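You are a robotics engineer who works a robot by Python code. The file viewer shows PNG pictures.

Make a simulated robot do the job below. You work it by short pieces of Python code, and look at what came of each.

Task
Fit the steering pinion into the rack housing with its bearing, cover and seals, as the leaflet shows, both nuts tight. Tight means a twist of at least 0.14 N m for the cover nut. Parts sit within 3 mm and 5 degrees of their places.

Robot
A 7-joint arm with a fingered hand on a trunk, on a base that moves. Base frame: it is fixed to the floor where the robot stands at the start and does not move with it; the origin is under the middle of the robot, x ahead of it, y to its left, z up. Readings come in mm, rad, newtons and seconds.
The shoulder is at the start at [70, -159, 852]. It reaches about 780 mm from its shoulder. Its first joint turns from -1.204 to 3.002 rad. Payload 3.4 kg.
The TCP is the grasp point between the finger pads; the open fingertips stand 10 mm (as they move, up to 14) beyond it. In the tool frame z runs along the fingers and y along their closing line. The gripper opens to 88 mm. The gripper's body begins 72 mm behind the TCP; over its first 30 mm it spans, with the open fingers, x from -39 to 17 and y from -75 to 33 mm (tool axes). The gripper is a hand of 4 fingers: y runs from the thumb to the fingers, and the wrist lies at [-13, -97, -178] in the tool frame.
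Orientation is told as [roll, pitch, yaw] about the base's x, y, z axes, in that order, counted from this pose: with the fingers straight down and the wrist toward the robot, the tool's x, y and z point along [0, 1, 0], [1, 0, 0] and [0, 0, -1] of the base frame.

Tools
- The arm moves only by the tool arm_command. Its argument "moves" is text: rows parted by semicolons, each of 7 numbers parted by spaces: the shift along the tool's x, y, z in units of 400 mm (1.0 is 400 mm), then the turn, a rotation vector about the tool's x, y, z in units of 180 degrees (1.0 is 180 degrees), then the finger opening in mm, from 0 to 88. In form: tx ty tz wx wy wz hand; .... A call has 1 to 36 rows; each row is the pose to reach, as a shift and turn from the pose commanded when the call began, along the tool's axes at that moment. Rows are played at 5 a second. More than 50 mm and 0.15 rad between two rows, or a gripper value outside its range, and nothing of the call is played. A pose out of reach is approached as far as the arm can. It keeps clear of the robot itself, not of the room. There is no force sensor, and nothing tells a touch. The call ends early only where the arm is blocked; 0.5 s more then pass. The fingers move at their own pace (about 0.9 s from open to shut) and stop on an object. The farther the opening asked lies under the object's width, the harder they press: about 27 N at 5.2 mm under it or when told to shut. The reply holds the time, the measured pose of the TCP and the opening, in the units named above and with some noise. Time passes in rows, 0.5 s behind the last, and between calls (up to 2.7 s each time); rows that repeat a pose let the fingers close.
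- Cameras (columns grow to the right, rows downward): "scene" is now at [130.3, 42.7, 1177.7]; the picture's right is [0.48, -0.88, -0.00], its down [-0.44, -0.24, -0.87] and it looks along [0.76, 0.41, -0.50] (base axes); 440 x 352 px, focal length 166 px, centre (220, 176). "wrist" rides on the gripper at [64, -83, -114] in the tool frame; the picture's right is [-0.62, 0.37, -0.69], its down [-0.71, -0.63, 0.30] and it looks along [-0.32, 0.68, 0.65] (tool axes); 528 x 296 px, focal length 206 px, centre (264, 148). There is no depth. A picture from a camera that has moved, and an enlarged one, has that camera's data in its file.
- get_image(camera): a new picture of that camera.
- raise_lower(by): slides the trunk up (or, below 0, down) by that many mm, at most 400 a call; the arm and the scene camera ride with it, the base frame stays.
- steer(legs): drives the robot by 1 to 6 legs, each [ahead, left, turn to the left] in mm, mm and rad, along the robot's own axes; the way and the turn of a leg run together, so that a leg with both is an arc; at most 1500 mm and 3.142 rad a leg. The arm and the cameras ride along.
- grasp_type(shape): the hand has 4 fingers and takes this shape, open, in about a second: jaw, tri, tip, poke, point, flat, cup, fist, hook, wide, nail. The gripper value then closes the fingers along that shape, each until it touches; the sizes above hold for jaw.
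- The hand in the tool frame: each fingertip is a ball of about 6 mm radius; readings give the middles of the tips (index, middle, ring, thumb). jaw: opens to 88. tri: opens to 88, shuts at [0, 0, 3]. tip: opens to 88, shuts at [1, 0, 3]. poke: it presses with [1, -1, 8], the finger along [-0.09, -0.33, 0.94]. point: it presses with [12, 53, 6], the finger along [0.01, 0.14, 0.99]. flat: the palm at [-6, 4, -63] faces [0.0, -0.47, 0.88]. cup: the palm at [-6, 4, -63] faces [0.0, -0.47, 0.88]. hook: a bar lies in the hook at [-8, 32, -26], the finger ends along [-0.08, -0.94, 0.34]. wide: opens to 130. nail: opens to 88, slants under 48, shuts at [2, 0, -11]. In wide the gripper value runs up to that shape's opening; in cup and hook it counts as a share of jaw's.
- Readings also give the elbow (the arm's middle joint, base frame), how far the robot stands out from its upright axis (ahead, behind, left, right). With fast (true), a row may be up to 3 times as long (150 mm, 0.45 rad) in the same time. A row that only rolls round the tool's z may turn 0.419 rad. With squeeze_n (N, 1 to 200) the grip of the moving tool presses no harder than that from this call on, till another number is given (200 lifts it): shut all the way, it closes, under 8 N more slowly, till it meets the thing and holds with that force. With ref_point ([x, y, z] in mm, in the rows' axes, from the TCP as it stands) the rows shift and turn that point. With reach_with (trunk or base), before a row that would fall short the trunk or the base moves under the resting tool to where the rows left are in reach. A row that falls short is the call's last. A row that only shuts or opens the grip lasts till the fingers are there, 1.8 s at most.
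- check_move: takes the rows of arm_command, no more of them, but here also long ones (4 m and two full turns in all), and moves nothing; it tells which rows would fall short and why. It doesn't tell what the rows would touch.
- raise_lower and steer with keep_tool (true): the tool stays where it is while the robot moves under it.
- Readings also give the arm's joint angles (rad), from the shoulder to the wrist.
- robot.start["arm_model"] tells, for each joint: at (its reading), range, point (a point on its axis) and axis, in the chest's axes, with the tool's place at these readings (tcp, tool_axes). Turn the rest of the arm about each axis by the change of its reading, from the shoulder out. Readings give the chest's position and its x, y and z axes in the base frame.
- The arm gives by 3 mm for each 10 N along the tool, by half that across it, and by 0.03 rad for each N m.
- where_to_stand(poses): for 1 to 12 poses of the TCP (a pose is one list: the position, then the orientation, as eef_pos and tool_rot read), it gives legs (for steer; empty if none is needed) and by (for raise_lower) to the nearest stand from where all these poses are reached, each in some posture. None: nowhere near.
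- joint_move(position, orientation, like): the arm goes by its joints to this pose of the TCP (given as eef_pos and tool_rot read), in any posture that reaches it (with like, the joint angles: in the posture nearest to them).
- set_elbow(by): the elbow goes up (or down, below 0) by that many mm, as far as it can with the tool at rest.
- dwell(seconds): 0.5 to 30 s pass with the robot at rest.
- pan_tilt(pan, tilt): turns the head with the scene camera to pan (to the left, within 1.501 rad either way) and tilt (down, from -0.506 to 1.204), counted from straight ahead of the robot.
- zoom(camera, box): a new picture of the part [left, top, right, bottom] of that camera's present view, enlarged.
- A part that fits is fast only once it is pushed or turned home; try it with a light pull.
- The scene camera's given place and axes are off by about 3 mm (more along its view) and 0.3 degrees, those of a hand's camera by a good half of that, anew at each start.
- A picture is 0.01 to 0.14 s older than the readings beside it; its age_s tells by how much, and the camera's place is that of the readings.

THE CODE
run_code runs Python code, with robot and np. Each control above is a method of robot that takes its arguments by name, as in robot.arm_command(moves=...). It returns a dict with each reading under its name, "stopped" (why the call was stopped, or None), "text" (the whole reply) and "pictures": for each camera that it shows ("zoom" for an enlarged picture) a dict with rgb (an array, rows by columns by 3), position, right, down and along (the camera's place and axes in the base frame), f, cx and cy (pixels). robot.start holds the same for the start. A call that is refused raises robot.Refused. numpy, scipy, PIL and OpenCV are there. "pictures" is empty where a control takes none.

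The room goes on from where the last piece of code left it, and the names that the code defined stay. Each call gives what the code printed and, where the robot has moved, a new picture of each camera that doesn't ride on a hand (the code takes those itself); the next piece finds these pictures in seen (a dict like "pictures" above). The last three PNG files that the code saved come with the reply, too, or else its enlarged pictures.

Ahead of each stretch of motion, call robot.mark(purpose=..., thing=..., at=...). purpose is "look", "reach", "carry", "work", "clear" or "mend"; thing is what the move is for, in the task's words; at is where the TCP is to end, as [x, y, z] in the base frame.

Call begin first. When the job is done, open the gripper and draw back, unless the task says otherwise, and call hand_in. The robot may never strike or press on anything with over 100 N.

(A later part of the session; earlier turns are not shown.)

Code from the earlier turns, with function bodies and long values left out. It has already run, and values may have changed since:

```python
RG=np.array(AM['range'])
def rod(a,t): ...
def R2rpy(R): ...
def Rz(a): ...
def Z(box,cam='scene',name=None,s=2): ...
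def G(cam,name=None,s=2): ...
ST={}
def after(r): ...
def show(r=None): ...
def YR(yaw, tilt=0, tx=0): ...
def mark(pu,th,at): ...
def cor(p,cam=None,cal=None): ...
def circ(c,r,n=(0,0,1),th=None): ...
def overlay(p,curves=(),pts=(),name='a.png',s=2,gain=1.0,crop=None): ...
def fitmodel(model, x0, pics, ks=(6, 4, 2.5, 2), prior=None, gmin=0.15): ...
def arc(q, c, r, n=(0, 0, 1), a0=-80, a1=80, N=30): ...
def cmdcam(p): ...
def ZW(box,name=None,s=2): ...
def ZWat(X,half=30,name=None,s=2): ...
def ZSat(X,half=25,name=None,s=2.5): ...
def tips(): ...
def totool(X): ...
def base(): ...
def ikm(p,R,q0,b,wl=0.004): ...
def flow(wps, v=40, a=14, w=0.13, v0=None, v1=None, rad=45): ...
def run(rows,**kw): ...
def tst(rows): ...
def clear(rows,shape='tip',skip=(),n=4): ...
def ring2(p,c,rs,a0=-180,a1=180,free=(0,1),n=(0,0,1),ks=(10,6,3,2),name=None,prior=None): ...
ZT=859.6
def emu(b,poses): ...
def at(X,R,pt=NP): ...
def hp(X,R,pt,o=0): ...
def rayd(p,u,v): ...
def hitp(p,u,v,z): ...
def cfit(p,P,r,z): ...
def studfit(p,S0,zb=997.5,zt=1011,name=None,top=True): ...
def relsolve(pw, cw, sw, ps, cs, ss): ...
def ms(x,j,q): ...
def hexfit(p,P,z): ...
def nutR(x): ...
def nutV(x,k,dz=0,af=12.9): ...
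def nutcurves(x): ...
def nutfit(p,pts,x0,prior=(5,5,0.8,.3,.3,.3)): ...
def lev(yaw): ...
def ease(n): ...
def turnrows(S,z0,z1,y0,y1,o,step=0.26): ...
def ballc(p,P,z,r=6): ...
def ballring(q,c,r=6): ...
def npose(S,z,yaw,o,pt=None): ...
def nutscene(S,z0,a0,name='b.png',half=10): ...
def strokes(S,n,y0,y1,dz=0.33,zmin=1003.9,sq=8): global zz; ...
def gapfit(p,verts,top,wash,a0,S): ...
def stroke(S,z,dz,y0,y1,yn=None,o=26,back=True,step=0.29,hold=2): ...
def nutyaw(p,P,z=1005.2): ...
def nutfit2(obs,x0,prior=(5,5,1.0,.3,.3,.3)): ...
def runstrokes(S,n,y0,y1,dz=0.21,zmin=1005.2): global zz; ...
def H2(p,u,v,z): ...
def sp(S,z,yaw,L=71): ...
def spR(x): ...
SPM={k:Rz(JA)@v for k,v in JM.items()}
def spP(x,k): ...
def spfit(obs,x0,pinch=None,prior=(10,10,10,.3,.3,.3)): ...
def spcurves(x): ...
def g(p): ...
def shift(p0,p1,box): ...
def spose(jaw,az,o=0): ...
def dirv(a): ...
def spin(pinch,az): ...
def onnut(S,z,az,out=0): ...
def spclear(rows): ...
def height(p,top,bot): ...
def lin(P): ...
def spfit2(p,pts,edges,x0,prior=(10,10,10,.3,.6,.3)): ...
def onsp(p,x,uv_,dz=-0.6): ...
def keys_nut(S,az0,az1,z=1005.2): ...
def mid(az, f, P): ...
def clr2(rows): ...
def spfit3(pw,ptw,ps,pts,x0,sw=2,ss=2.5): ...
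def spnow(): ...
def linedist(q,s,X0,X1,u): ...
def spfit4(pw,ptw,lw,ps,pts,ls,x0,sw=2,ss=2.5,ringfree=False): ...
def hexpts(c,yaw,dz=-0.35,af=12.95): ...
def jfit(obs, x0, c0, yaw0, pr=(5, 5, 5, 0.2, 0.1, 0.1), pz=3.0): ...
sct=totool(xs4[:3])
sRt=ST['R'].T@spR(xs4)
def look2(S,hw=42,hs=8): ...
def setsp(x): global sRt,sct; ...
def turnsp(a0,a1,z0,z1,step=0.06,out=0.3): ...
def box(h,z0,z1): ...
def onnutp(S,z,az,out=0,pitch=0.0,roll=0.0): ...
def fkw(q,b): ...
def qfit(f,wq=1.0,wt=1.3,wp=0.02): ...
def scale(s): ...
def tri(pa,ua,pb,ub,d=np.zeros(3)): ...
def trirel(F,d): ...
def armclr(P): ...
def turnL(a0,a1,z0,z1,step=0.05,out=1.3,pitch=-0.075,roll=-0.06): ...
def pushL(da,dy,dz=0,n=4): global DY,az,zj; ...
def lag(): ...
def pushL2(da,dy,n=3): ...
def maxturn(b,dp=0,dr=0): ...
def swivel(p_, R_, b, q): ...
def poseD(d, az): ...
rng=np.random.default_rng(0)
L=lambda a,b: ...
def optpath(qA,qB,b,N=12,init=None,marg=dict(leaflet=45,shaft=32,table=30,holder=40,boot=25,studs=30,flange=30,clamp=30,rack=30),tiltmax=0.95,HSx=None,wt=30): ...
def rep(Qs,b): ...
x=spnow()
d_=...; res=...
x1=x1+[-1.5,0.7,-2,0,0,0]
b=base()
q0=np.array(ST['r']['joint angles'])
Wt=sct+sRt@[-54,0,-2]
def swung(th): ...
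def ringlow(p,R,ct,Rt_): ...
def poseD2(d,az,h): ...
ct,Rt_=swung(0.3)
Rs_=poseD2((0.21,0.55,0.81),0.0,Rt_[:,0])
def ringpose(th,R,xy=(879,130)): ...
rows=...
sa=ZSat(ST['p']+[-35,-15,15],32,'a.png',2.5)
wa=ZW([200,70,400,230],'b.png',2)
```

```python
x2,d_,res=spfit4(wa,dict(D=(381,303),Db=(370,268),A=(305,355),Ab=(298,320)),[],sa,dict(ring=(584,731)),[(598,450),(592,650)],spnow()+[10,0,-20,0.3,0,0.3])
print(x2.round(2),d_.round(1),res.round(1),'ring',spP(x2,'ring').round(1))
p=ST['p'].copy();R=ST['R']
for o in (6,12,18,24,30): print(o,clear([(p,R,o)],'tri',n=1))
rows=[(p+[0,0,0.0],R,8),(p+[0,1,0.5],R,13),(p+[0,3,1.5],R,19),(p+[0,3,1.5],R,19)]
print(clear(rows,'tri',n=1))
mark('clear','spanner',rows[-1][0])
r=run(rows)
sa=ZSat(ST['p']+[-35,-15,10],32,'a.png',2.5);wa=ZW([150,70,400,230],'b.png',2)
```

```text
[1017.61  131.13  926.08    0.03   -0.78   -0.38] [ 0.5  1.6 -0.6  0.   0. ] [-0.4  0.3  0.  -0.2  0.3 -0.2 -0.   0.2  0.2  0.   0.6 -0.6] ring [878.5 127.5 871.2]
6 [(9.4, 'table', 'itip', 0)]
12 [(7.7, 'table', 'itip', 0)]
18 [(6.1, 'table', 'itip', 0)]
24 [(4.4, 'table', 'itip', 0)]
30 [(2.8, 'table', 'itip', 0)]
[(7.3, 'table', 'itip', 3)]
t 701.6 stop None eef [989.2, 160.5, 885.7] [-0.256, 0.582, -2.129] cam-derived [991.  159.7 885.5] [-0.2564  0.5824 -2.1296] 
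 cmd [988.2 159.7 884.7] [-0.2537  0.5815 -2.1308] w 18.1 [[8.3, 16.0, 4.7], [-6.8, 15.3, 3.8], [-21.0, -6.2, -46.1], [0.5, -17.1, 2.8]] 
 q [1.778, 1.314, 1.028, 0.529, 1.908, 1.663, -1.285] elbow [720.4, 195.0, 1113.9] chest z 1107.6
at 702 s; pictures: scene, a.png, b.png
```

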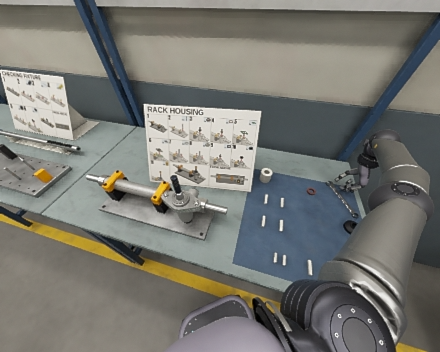

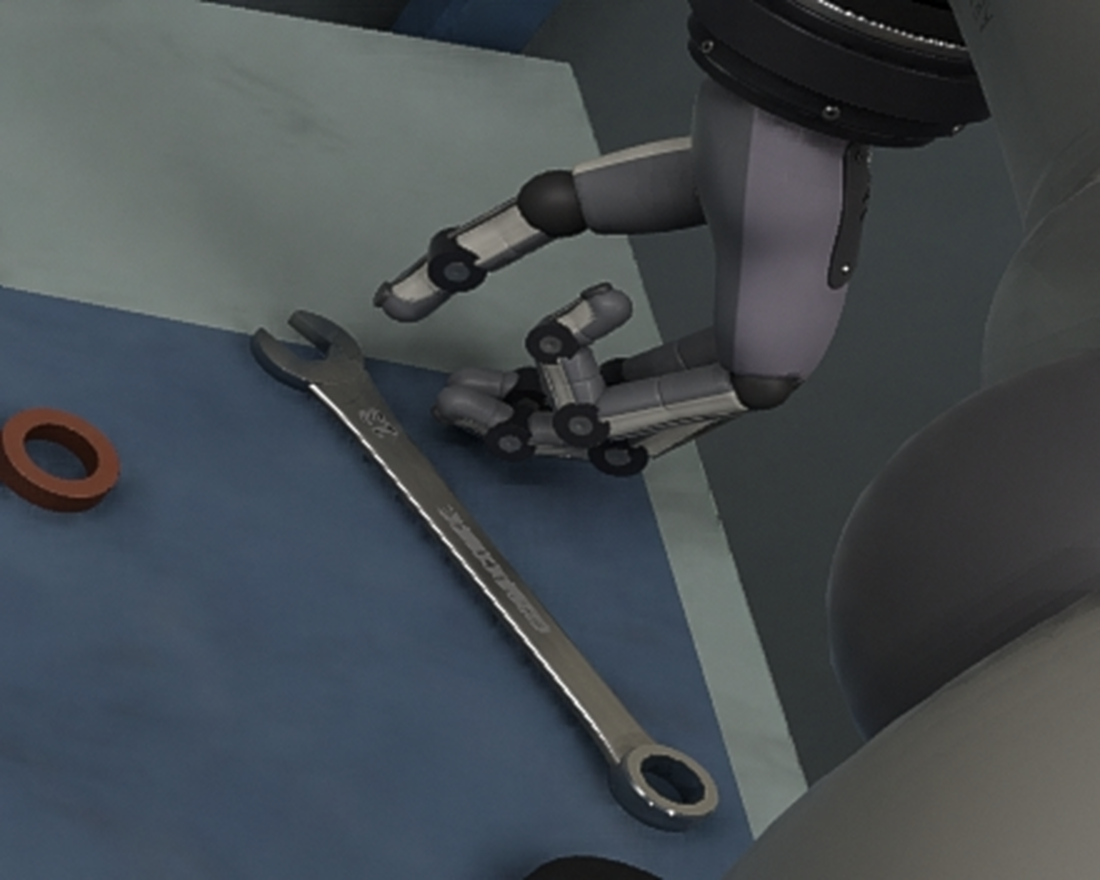

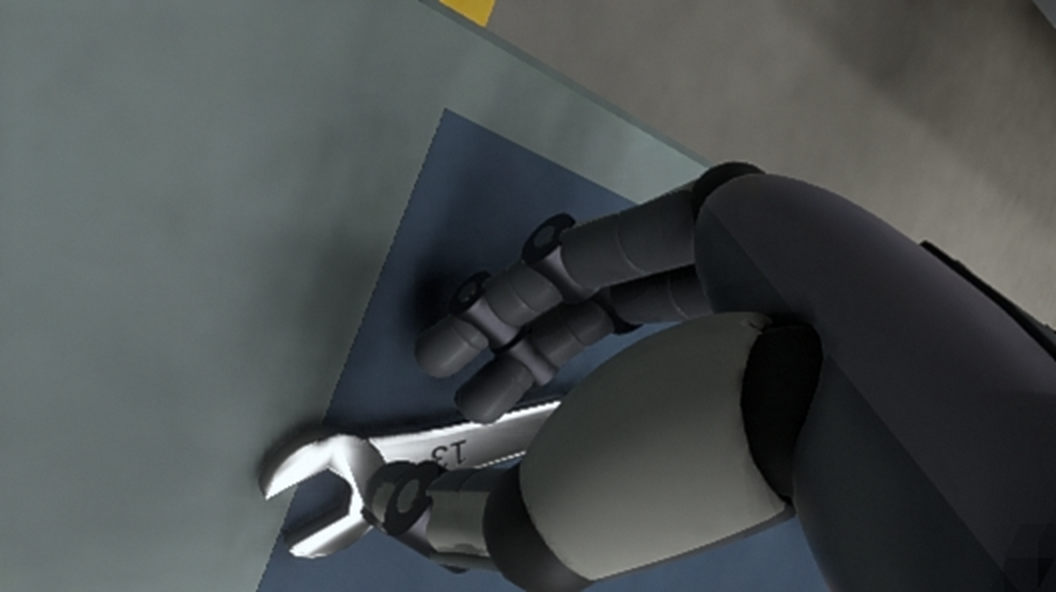

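```python
rg=hitp(sa,672,779,ZT+8);jw=hitp(sa,297,338,ZT+5.5)
print(rg.round(1),jw.round(1),'len',np.linalg.norm(jw-rg).round(1),'az',np.arctan2(*(jw-rg)[1::-1]).round(3))
print('wrist jaw',hitp(wa,315,498,ZT+5.5).round(1))
r0=np.array([887.8,110.4]);j0=np.array([1037.3,119])
for f in (0,.5,.57,1): print(f,np.linalg.norm((rg[:2]-r0)*(1-f)+(jw[:2]-j0)*f).round(1))
print('turn deg',np.degrees(np.arctan2(*(jw-rg)[1::-1])-0.061).round(1))
print(tips().round(1))
```

```text
[870.3 112.8 867.6] [1000.2  192.4  865.1] len 152.4 az 0.55
wrist jaw [998.6 188.  865.1]
0 17.7
0.5 46.7
0.57 51.6
1 82.3
turn deg 28.0
[[988.9 147.8 870.4]
 [975.6 153.8 874.7]
 [969.  145.6 929.8]
 [996.5 173.3 891.7]]
at 702 s; pictures: none, as the robot has not moved
```

```python
b=base();q0=np.array(ST['r']['joint angles'])
def sols(p,R,n=24,b=None):
    b=base() if b is None else b;out=[]
    for i in range(n):
        qi=RG[:,0]+rng.random(7)*(RG[:,1]-RG[:,0]);qi[:4]=[2.2,0.8,0.6,1.4]+rng.normal(0,.3,4)
        q,e1,e2,P=ikm(p,R,qi,b)
        if e1<1 and e2<0.01: out.append((q,P))
    return out
def showsols(p,R):
    S=sols(p,R,14)
    for sg in (1,-1):
        T=sorted([s_ for s_ in S if s_[0][5]*sg>0],key=lambda s_:s_[1][3][2])
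        for s_ in ([T[0],T[-1]] if T else []): print('    ',s_[0].round(2),s_[1][3].round(),s_[1][5].round())
for yaw in (0.55,0.0,-0.6):
    print('shaft yaw',yaw);showsols([650.5,668.7,1020],YR(yaw,0.55))
for yaw in (-1.25,-0.6,0.2):
    print('seal yaw',yaw);showsols([928.5,261,868],YR(yaw,0.55))
```

```text
shaft yaw 0.55
     [ 1.61  1.02  1.78  2.45  1.07  1.26 -1.3 ] [ 754.  271. 1120.] [ 622.  530. 1165.]
     [ 2.97  0.33  0.38  2.45  0.72  0.24 -0.26] [ 587.  320. 1368.] [ 622.  530. 1165.]
     [ 2.47  0.9   0.9   2.45 -2.   -0.82  2.09] [ 714.  263. 1248.] [ 622.  530. 1165.]
     [ 2.77  0.66  0.59  2.45 -2.03 -0.54  2.3 ] [ 664.  280. 1314.] [ 622.  530. 1165.]
shaft yaw 0.0
     [ 1.81  0.72  1.6   2.45  1.03  1.73 -0.59] [ 755.  352. 1164.] [ 554.  565. 1165.]
     [ 2.83  0.3   0.73  2.45  1.34  0.87 -0.24] [ 602.  352. 1361.] [ 554.  565. 1165.]
     [ 2.38  0.62  1.09  2.45 -1.94 -1.34  2.74] [ 706.  340. 1275.] [ 554.  565. 1165.]
     [ 2.77  0.36  0.78  2.45 -1.82 -0.94  2.88] [ 621.  348. 1351.] [ 554.  565. 1165.]
shaft yaw -0.6
     [2.34 0.28 1.16 2.2  1.57 1.67 0.08] [ 672.  427. 1292.] [ 512.  638. 1165.]
     [2.72 0.05 0.9  2.2  1.81 1.26 0.03] [ 577.  425. 1356.] [ 512.  638. 1165.]
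seal yaw -1.25
     [ 2.37  2.    0.65  2.1   0.4   1.59 -0.77] [ 606.   99. 1020.] [ 800.  320. 1013.]
     [ 2.63  0.64 -0.54  2.1   0.83  0.74  0.35] [ 693.  278. 1283.] [ 800.  320. 1013.]
     [ 2.13  1.9   0.8   2.1  -2.66 -1.53  2.49] [ 616.   95. 1054.] [ 799.  320. 1013.]
     [ 2.54  0.53 -0.57  2.1  -2.34 -0.65 -2.65] [ 696.  314. 1288.] [ 800.  320. 1013.]
seal yaw -0.6
     [ 2.17  2.24  0.95  2.07  0.65  0.98 -1.57] [ 539.   79. 1007.] [ 790.  230. 1013.]
     [ 2.73  0.7  -0.86  2.07 -0.4   0.53  0.84] [ 680.  246. 1285.] [ 790.  230. 1013.]
     [ 1.87  2.13  1.08  2.07 -2.48 -0.86  1.76] [ 550.   67. 1057.] [ 790.  230. 1013.]
     [ 1.87  2.13  1.08  2.07 -2.48 -0.86  1.76] [ 550.   67. 1057.] [ 790.  230. 1013.]
seal yaw 0.2
     [1.33 1.97 1.41 1.64 2.36 0.52 2.96] [ 590.   76. 1124.] [ 854.  140. 1013.]
     [ 2.6   0.83 -0.95  1.64 -1.78  0.85  1.55] [ 701.  230. 1247.] [ 854.  140. 1013.]
     [ 2.12  2.11  1.03  1.64 -1.35 -0.84  0.09] [ 568.   79. 1032.] [ 854.  140. 1013.]
     [ 2.76  0.9  -0.95  1.64  1.21 -0.73 -1.55] [ 686.  202. 1246.] [ 854.  140. 1013.]
at 702 s; pictures: none, as the robot has not moved
```

```python
rgc=np.array([870.3,112.0,0]);azn=0.535
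Rn=YR(-1.22,0.35);on=28
def thumb_at(a,h=6.9,R=None,rad=127): 
    R=Rn if R is None else R
    return rgc+rad*dirv(a)+[0,0,ZT+h]-R@np.array([0.3,-(on/2+5.5),2.5])
pH=thumb_at(azn+0.094+0.055,h=30)
rows=flow([(ST['p']+[0,3,16],None,None),(pH,Rn,on)],v=25,a=10,w=0.14)
print(len(rows),clear(rows,'tri',n=2),tst(rows))
mark('mend','spanner',pH)
r=run(rows)
r=robot.grasp_type(shape='tip');after(r);ST['o']=r['gripper_width'];show(r)
w=cmdcam(G('wrist','w.png'));sa=ZSat(np.array([960,170,870.]),32,'a.png',2.5)
```

```text
10 [(17.9, 'table', 'itip', 0), (58.2, 'wall', 'cam', 0)] every row is in reach
t 704.7 stop None eef [974.5, 172.7, 893.1] [0.354, 0.0, -1.218] cam-derived [975.1 172.6 892.9] [ 0.3524  0.0019 -1.2164] 
 cmd [974.4 173.5 891.8] [ 0.35  0.   -1.22] w 25.1 [[8.2, 20.3, 4.3], [-7.7, 20.6, 4.4], [-21.0, -6.2, -46.1], [-0.2, -19.7, 3.6]] 
 q [2.012, 1.881, 1.086, 1.772, 0.709, 1.436, -1.121] elbow [618.5, 94.3, 1073.6] chest z 1107.6
t 705.6 stop None eef [974.6, 172.6, 893.3] [0.354, 0.0, -1.218] cam-derived [975.3 172.6 893. ] [ 0.3526  0.002  -1.2162] 
 cmd [974.4 173.5 891.8] [ 0.35  0.   -1.22] w 76.6 [[0.3, 49.6, 1.6], [-7.0, -2.4, -36.9], [-21.0, -6.2, -46.1], [-0.1, -49.1, 1.0]] 
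 q [2.014, 1.881, 1.086, 1.772, 0.709, 1.436, -1.122] elbow [618.5, 94.3, 1073.6] chest z 1107.6
at 706 s; pictures: scene, w.png, a.png
```

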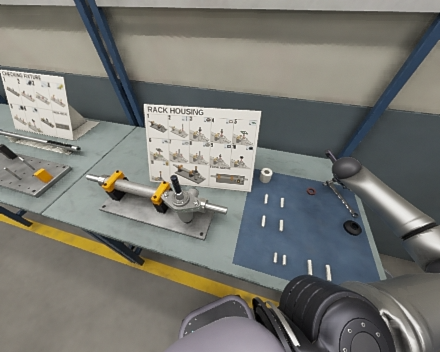

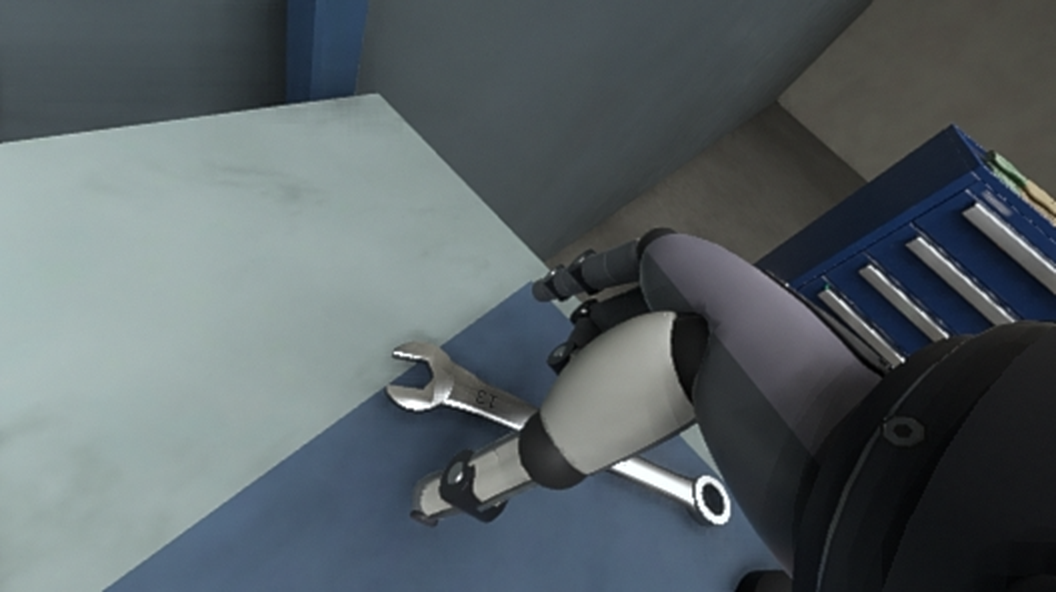

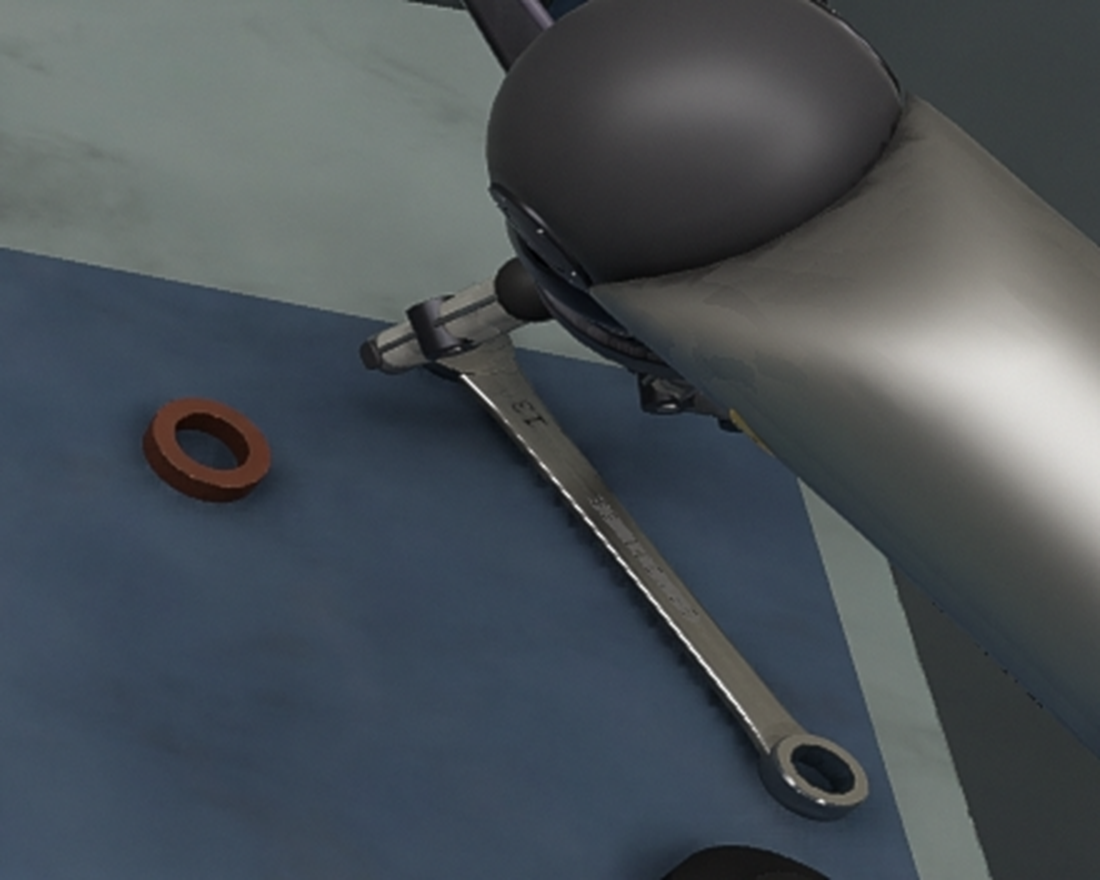

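```python
wz=ZW([160,150,400,285],'b.png',2)
print(hitp(w,712,497,ZT+8).round(1),hitp(w,418,374,ZT+5.5).round(1),hitp(sa,823,766,ZT+8).round(1),hitp(sa,209,441,ZT+7).round(1))
```

```text
[868.1 111.8 867.6] [997.4 189.3 865.1] [871.3 112.4 867.6] [930.  261.2 866.6]
at 708 s; pictures: b.png
```

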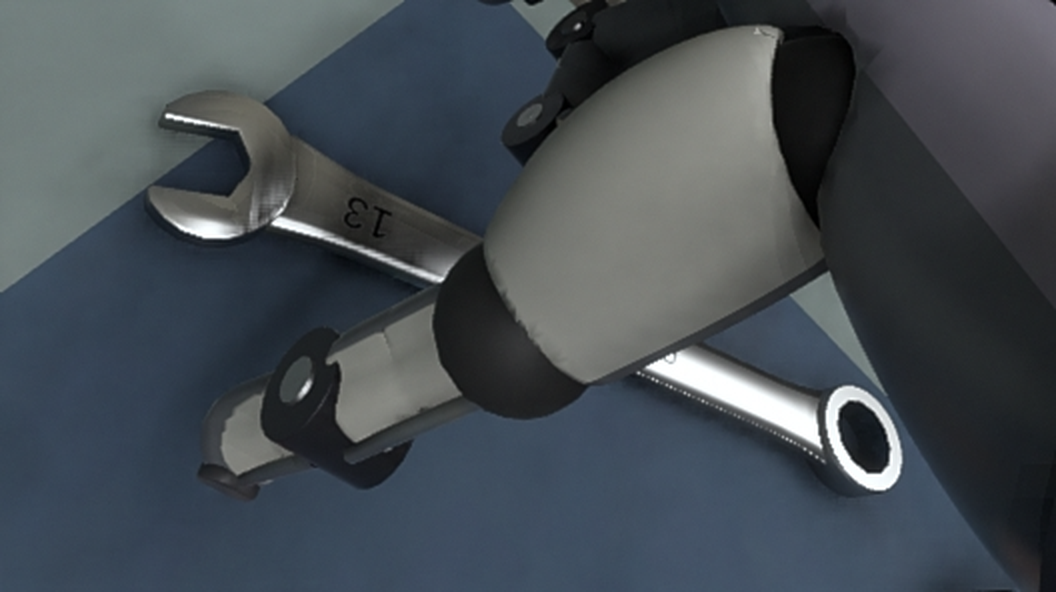

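```python
rgc=np.array([868.8,111.9,0]);azn=0.539;on=42
a0=azn+0.094+0.055;a1=0.10+0.094
rows=[(thumb_at(a0,22),Rn,62),(thumb_at(a0,13),Rn,50),(thumb_at(a0,8.5),Rn,on),(thumb_at(a0-0.01,6.7),Rn,on)]
for f in (0.06,0.15,0.28,0.42,0.56,0.7,0.82,0.92,0.98,1.0): rows.append((thumb_at(a0+(a1-a0)*f,6.7),Rn,on))
rows+=[(thumb_at(a1+0.03,9),Rn,on),(thumb_at(a1+0.09,22),Rn,on)]
print(clear(rows,'tip',n=2),tst(rows))
mark('mend','spanner',rows[-3][0])
r=run(rows)
w=cmdcam(G('wrist','w.png'));sa=ZSat(np.array([960,170,870.]),32,'a.png',2.5)
```

```text
[(0.7, 'table', 'itip', 3), (90.6, 'boot', 'palm', 3)] every row is in reach
t 714.7 stop None eef [1000.2, 122.4, 883.0] [0.354, 0.0, -1.218] cam-derived [999.  121.4 884.1] [ 0.353  -0.0002 -1.2188] 
 cmd [998.7 122.2 883.8] [ 0.35  0.   -1.22] w 41.2 [[0.0, 27.0, 4.2], [-7.0, -2.6, -39.4], [-21.0, -6.2, -46.1], [-0.2, -26.7, 2.8]] 
 q [2.014, 1.873, 1.077, 1.571, 0.738, 1.286, -1.244] elbow [621.3, 95.0, 1072.1] chest z 1107.6
at 715 s; pictures: scene, w.png, a.png
```

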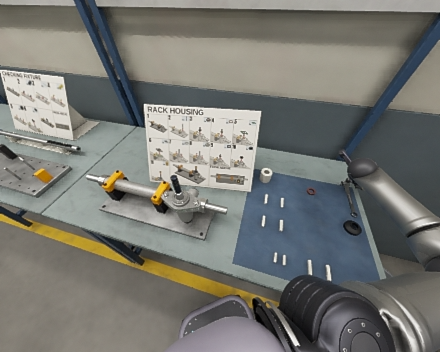

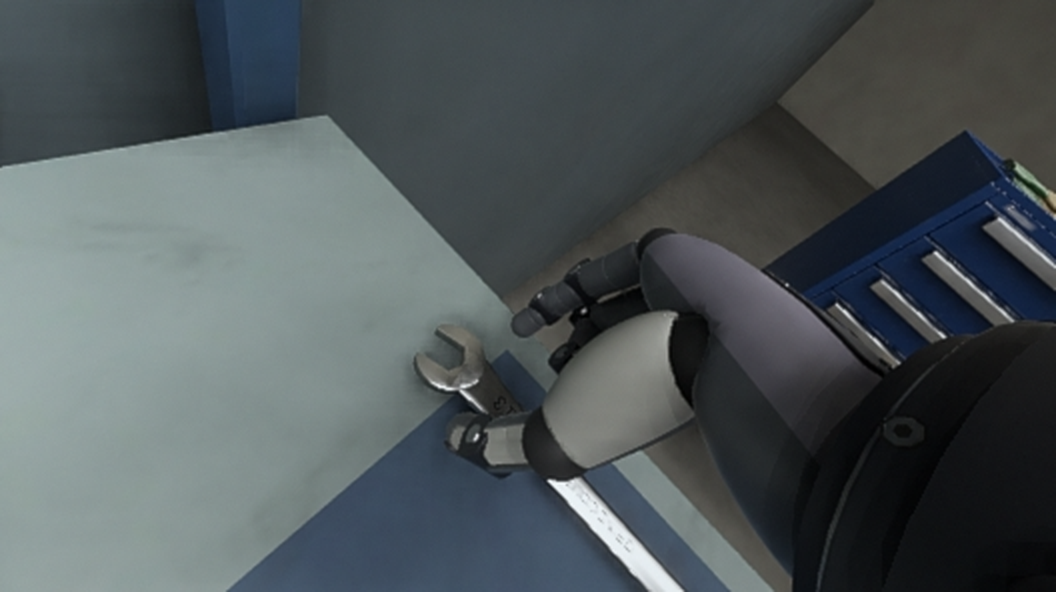

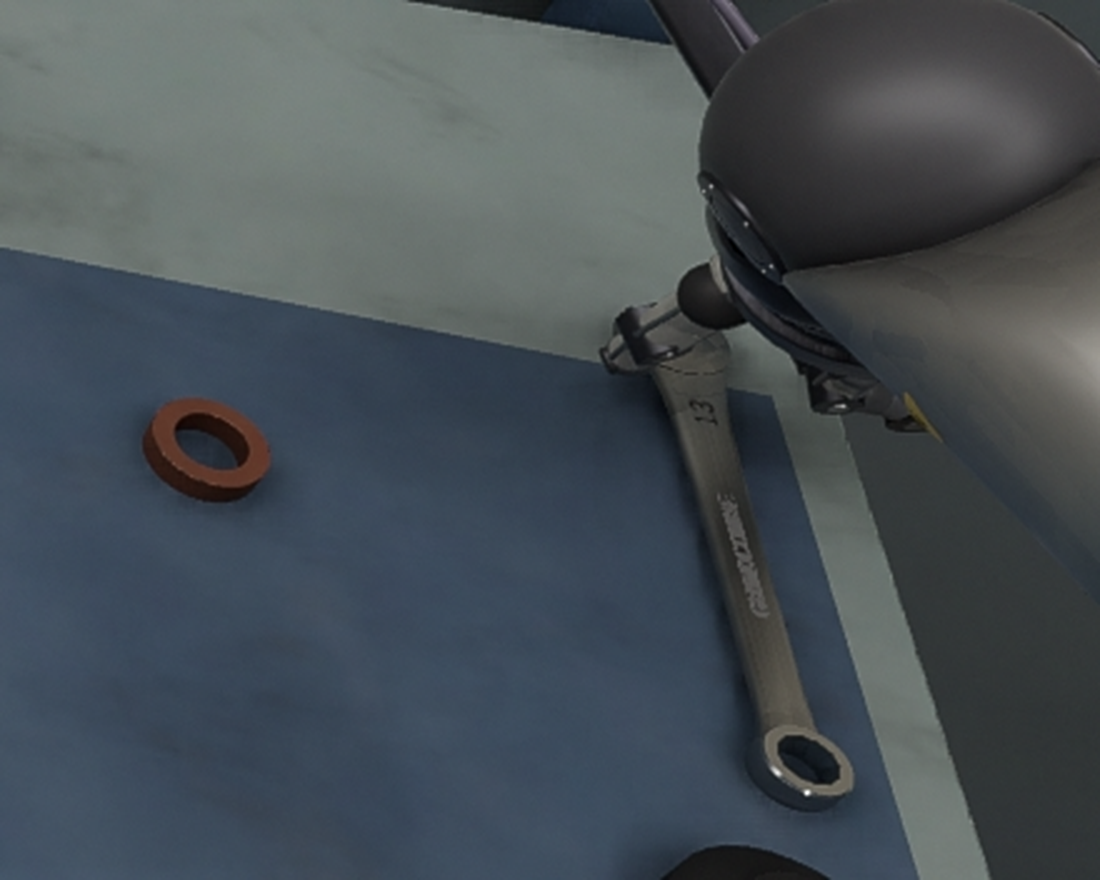

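```python
print('spanner ring',hitp(sa,808,759,ZT+8).round(1),'jaw',hitp(w,449,356,ZT+5.5).round(1))
a=Z([200,135,256,180],'scene','a.png',2.5)
c_=Z([146,150,252,195],'scene','b.png',2.5)
sz=ZSat(np.array([930,261,864.]),8,'c.png',2.5)
```

```text
spanner ring [872.3 115.7 867.6] jaw [1019.4  126.4  865.1]
at 715 s; pictures: a.png, b.png, c.png
```

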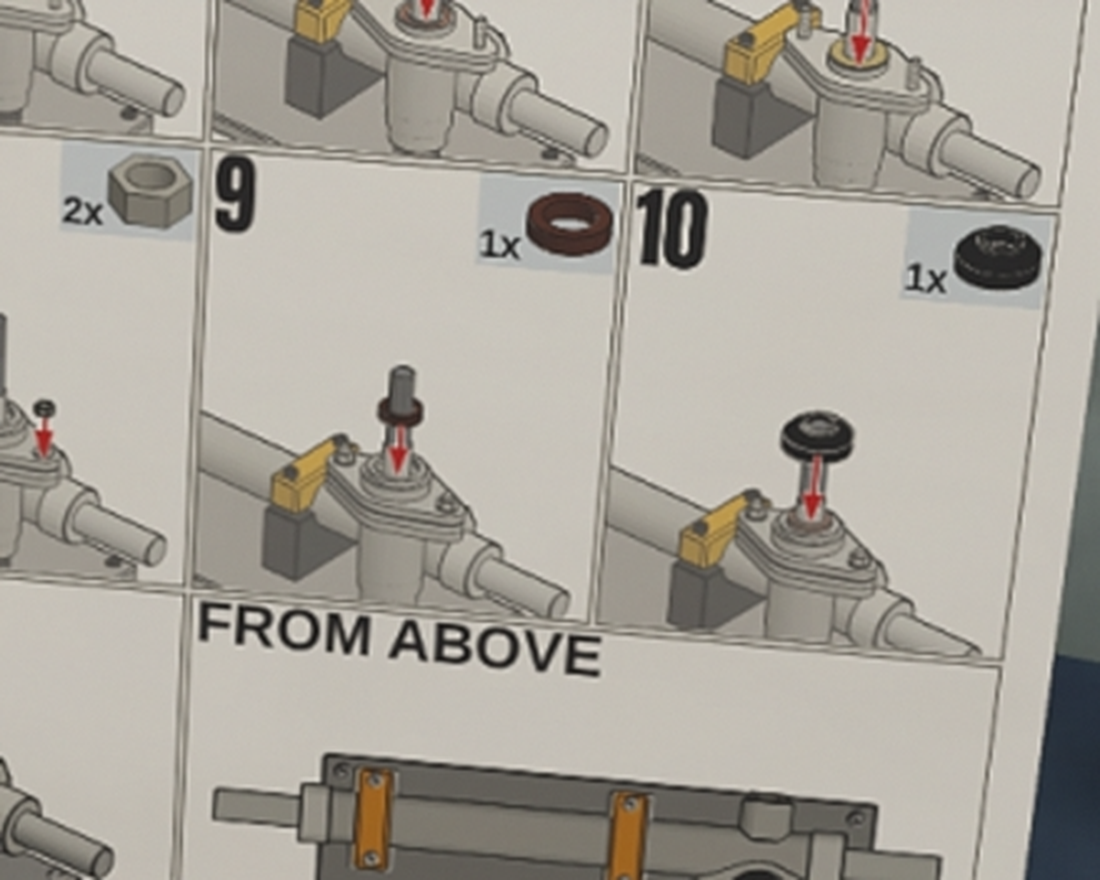

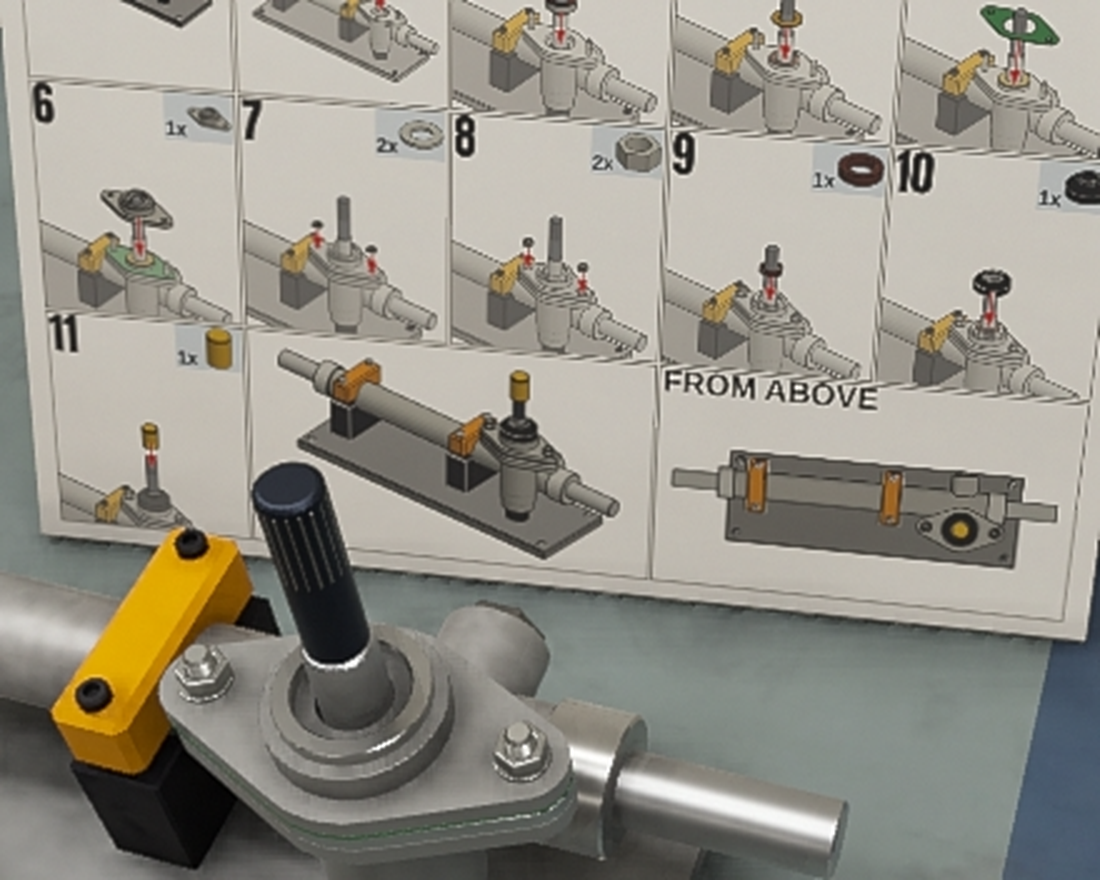

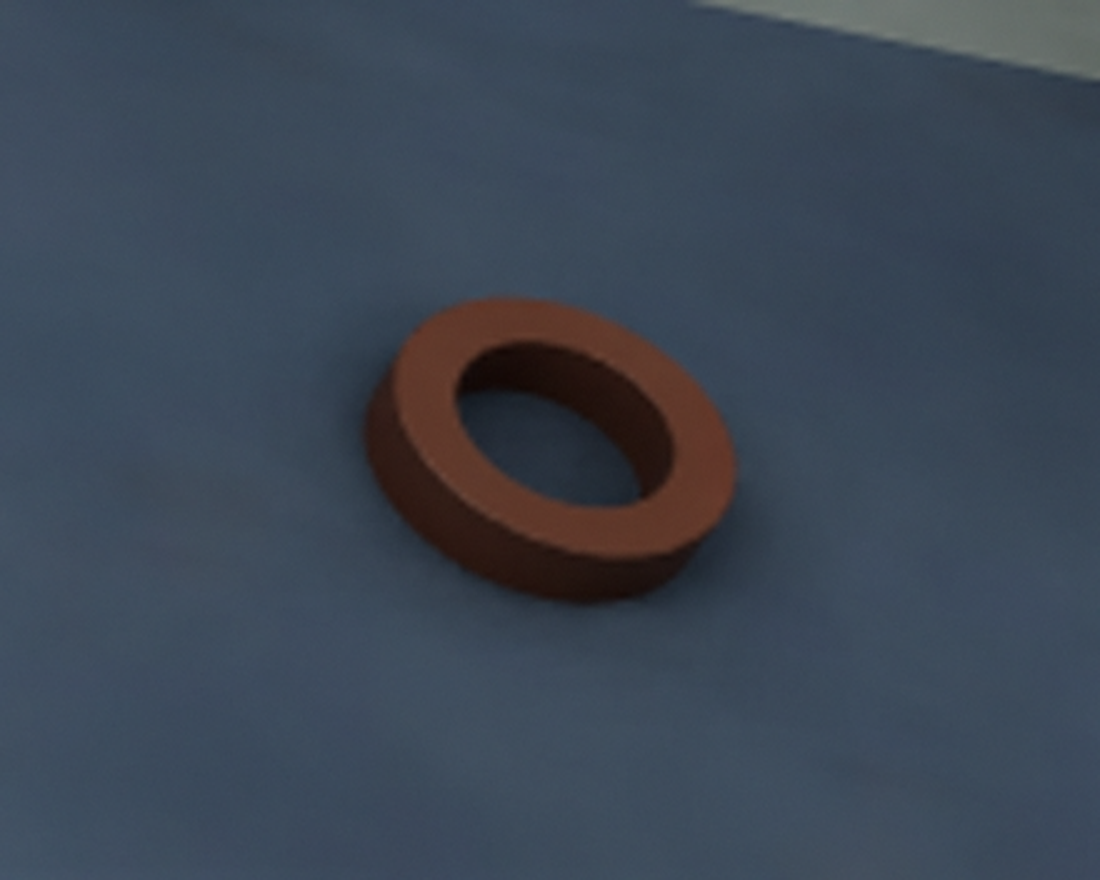

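```python
def m(x,j,q):
    c_=np.array([x[0],x[1],ZT+x[4]]);return [arc(q,c_,x[2],a0=-180,a1=180,N=60),arc(q,c_,x[3],a0=-180,a1=180,N=60),arc(q,c_-[0,0,x[4]],x[2],a0=-70,a1=70),arc(q,c_-[0,0,x[4]],x[3],a0=130,a1=230)]
c0=hitp(sz,566,425,ZT+7)
xs,e_=fitmodel(m,[c0[0],c0[1],15.5,10,7],[sz],(6,4,2.5,2));print(xs.round(2),e_)
overlay(sz,m(xs,0,cor(sz)),name='a.png',s=2.5,gain=1.5)
SE=np.array([xs[0],xs[1],ZT])
for yaw in (-0.9,-0.6,-0.3):
    R=YR(yaw,0.55);p=at(SE+[0,0,24],R,np.array([0.3,0,2.5]));rows=flow([(ST['p']+[-5,12,12],None,None),(p,R,44)],v=32,a=12);print(yaw,len(rows),tst(rows),clear(rows+[(p-[0,0,18],R,44)],'tip',n=3))
```

```text
[929.06 260.97  15.98  10.14   7.88] 0.03270059775253288
-0.9 7 every row is in reach [(0.0, 'table', 'itip', 7), (77.2, 'boot', 'palm', 7), (130.8, 'holder', 'cam', 7)]
-0.6 8 every row is in reach [(0.0, 'table', 'itip', 8), (72.3, 'boot', 'wrist', 8), (144.8, 'holder', 'ttip', 8)]
-0.3 10 every row is in reach [(0.0, 'table', 'itip', 10), (60.9, 'boot', 'wrist', 10), (145.7, 'wall', 'cam', 0)]
at 715 s; pictures: scene, a.png
```

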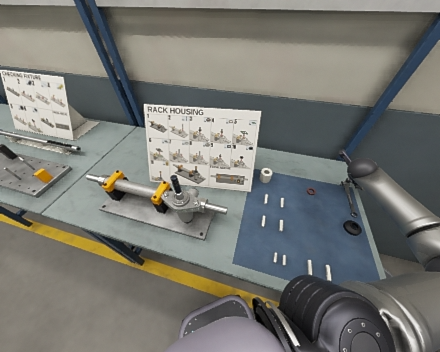

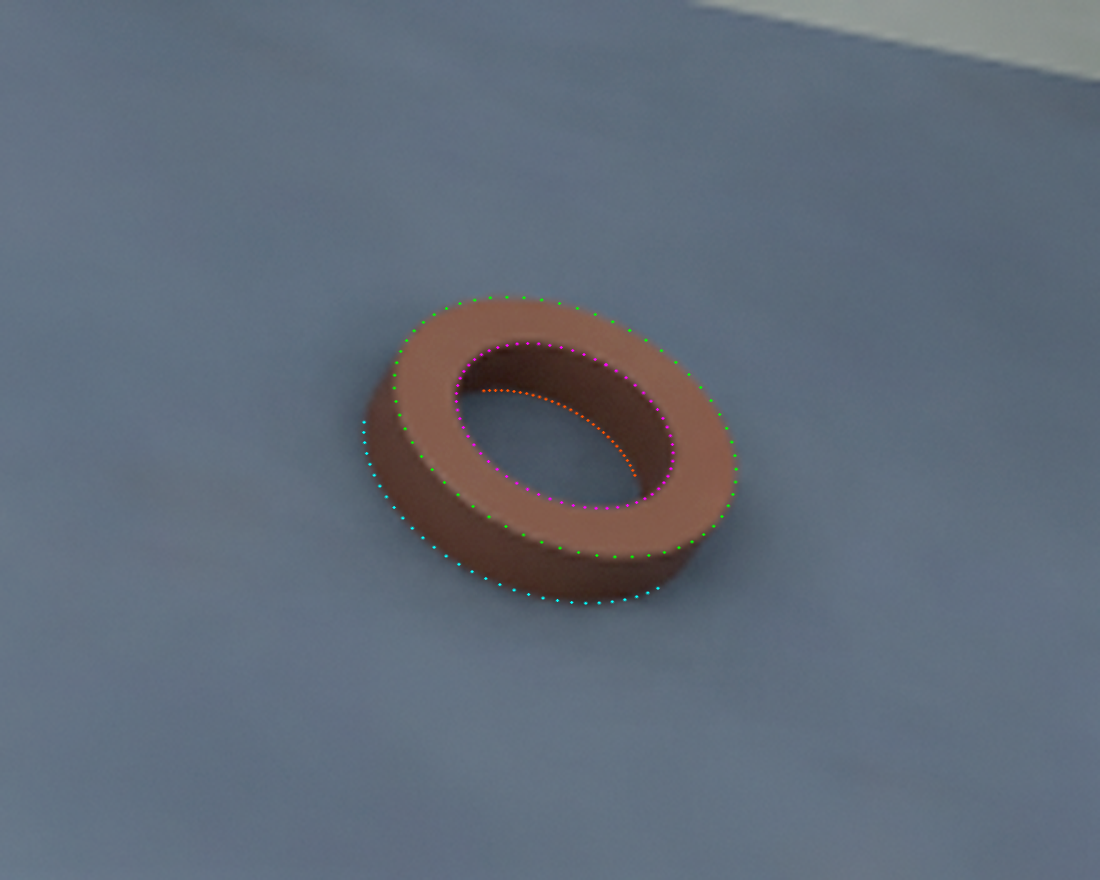

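```python
PIN=np.array([0.1,0,3.3]);RS=YR(-0.6,0.55)
p=at(SE+[0,0,24],RS,PIN);rows=flow([(ST['p']+[-8,22,10],None,None),(p+[5,-12,6],None if 0 else YR(-0.68,0.53),45),(p,RS,45)],v=34,a=12,w=0.14)
print(len(rows),tst(rows),clear(rows,'tip',n=2))
mark('reach','oil seal',at(SE+[0,0,6],RS,PIN))
r=run(rows)
w=cmdcam(G('wrist','w.png'));wz=ZWat(SE+[0,0,10],45,'a.png');sz=ZSat(SE+[0,0,12],14,'b.png')
```

```text
8 every row is in reach [(18.8, 'table', 'ttip', 7), (87.1, 'boot', 'wrist', 7)]
t 716.8 stop None eef [927.8, 260.7, 886.7] [0.55, -0.002, -0.603] cam-derived [927.9 259.5 888.2] [ 0.5504 -0.001  -0.6013] 
 cmd [928.  259.5 886.4] [ 0.55 -0.   -0.6 ] w 43.1 [[0.2, 28.5, 4.0], [-7.0, -2.6, -39.4], [-21.0, -6.2, -46.1], [-0.2, -28.8, 3.3]] 
 q [1.96, 2.171, 1.1, 2.101, 0.712, 0.949, -1.473] elbow [541.8, 72.7, 1044.9] chest z 1107.6
at 717 s; pictures: scene, w.png, a.png, b.png
```

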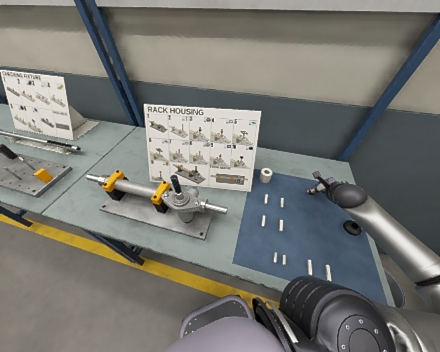

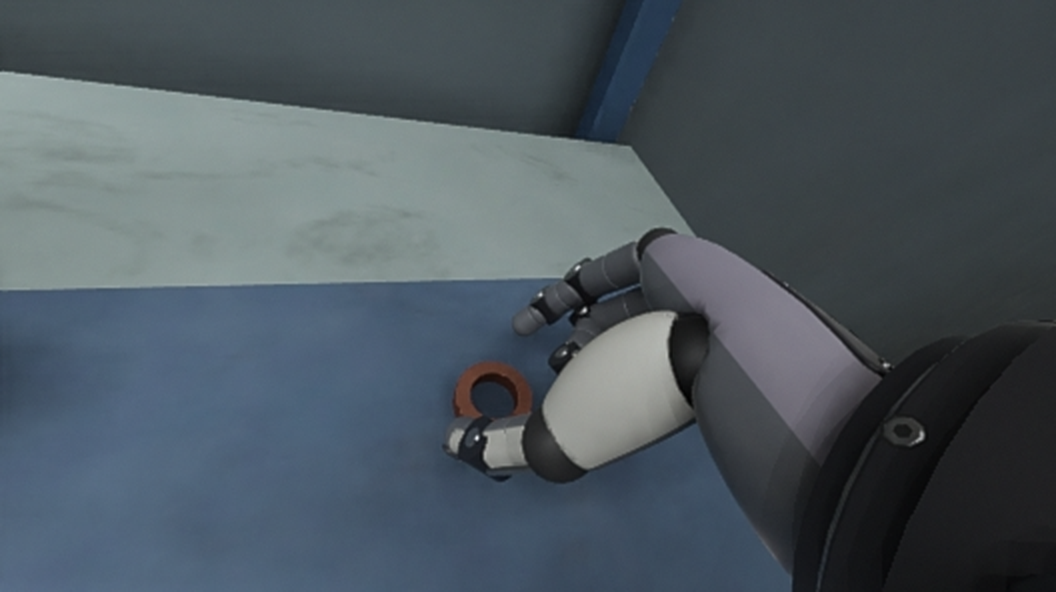

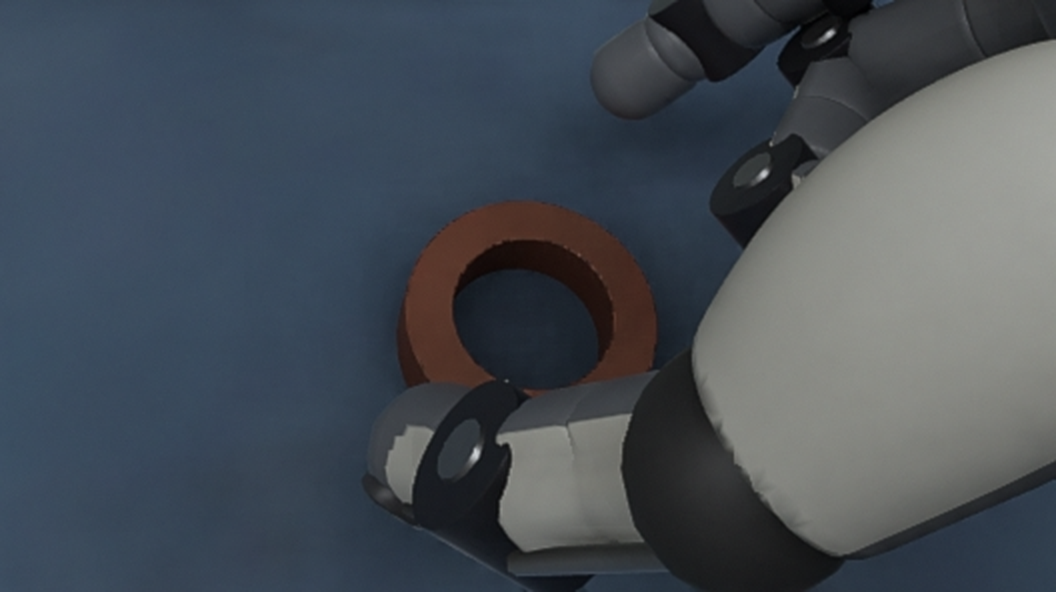

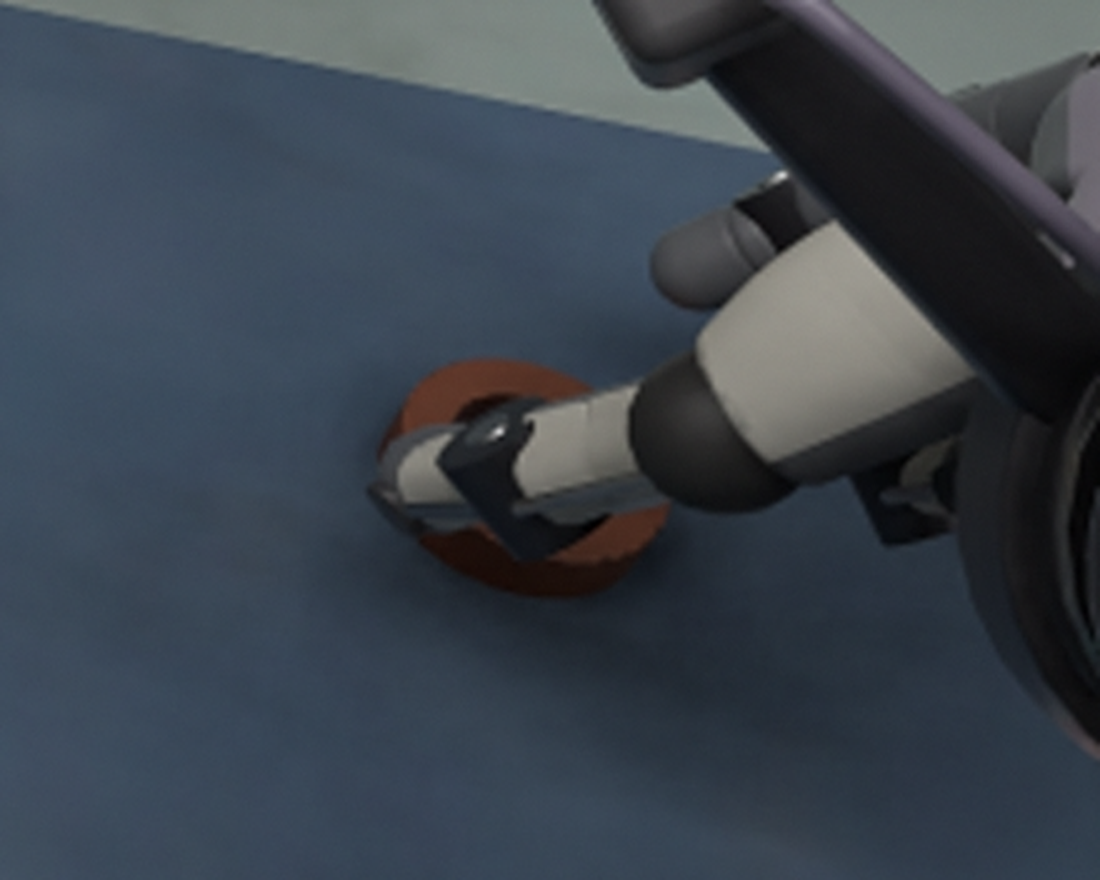

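```python
def mS(x,j,q):
    c_=np.array(x[:3]);return [arc(q,c_,16.0,a0=60,a1=290,N=60),arc(q,c_,10.13,a0=30,a1=320,N=60),arc(q,c_-[0,0,7.9],10.13,a0=120,a1=240)]
c0=hitp(wz,533,318,ZT+7.9)
xw,e_=fitmodel(mS,c0,[wz],(8,5,3,2));print(c0.round(2),xw.round(2),e_)
overlay(wz,mS(xw,0,cor(wz)),tips(),name='a.png',gain=1.5)
c1,e_=ring2(wz,[*c0[:2],ZT+7.9],[(16,0),(10.13,0)],a0=60,a1=290);print(c1.round(2),e_)
T=tips();print(T.round(1))
it=hitp(sz,700,262,T[0][2]);print('index in scene',it.round(1),'seal in scene',SE.round(1))
print(relsolve(wz,xw,hitp(wz,637,73,T[0][2]),sz,SE+[0,0,7.9],it), (xw-T[0]).round(2))
```

```text
[927.11 260.2  867.5 ] [927.7  259.99 867.83] 0.23586135981112036
[927.86 259.92 867.5 ] 0.23017890334661067
[[952.8 245.3 883.1]
 [910.9 239.  916.3]
 [899.2 228.3 914.7]
 [905.2 277.  883.4]]
index in scene [954.5 247.2 883.1] seal in scene [929.1 261.  859.6]
(array([-24.91974629,  13.89990314, -16.1587618 ]), np.float64(0.31880765467606764)) [-25.14  14.74 -15.23]
at 717 s; pictures: a.png
```

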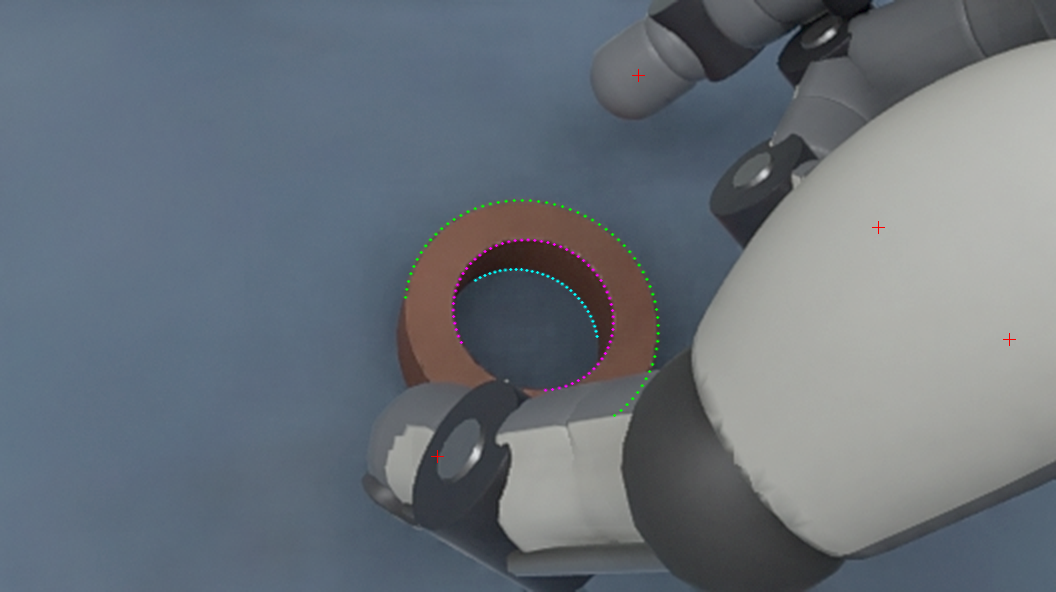

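```python
PIN=np.array([0.1,0,3.7]);cS=np.array([927.8,259.9,ZT])
P=lambda h:at(cS+[0,0,h],RS,PIN)
rows=[(P(17),RS,45),(P(11),RS,45),(P(7.2),RS,45),(P(5.7),RS,45),(P(5.7),RS,45)]+[(P(5.7),RS,0)]*4
mark('reach','oil seal',P(5.7))
r=run(rows,squeeze_n=8)
wz=ZWat(cS+[0,0,8],40,'a.png')
rows=[(P(10),RS,0),(P(18),RS,0),(P(30),RS,0)]
mark('carry','oil seal',P(30))
r=run(rows,squeeze_n=8)
wz=ZWat(cS+[0,0,32],40,'b.png');sz=ZSat(cS+[0,0,32],12,'c.png')
```

```text
t 719.2 stop None eef [926.7, 259.2, 870.6] [0.555, -0.002, -0.602] cam-derived [927.7 258.9 870.5] [ 0.5542 -0.0024 -0.5998] 
 cmd [926.7 258.2 868.4] [ 0.55  0.   -0.6 ] w 27.2 [[-1.0, 17.0, 2.6], [-6.5, -2.6, -41.7], [-21.4, -6.0, -48.8], [1.3, -23.7, 2.8]] 
 q [1.962, 2.173, 1.04, 2.08, 0.663, 0.899, -1.442] elbow [541.8, 70.0, 1042.8] chest z 1107.3
t 720.4 stop None eef [928.3, 258.7, 894.3] [0.553, 0.0, -0.602] cam-derived [927.7 259.  893.9] [ 0.5517  0.0007 -0.6011] 
 cmd [926.7 258.2 892.7] [ 0.55  0.   -0.6 ] w 26.2 [[0.9, 18.2, 3.4], [-7.5, -1.7, -45.7], [-21.0, -5.2, -52.7], [-0.4, -22.9, 1.4]] 
 q [1.948, 2.173, 1.127, 2.105, 0.735, 0.958, -1.485] elbow [544.9, 70.5, 1046.2] chest z 1109.6
at 720 s; pictures: scene, a.png, b.png, c.png
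```

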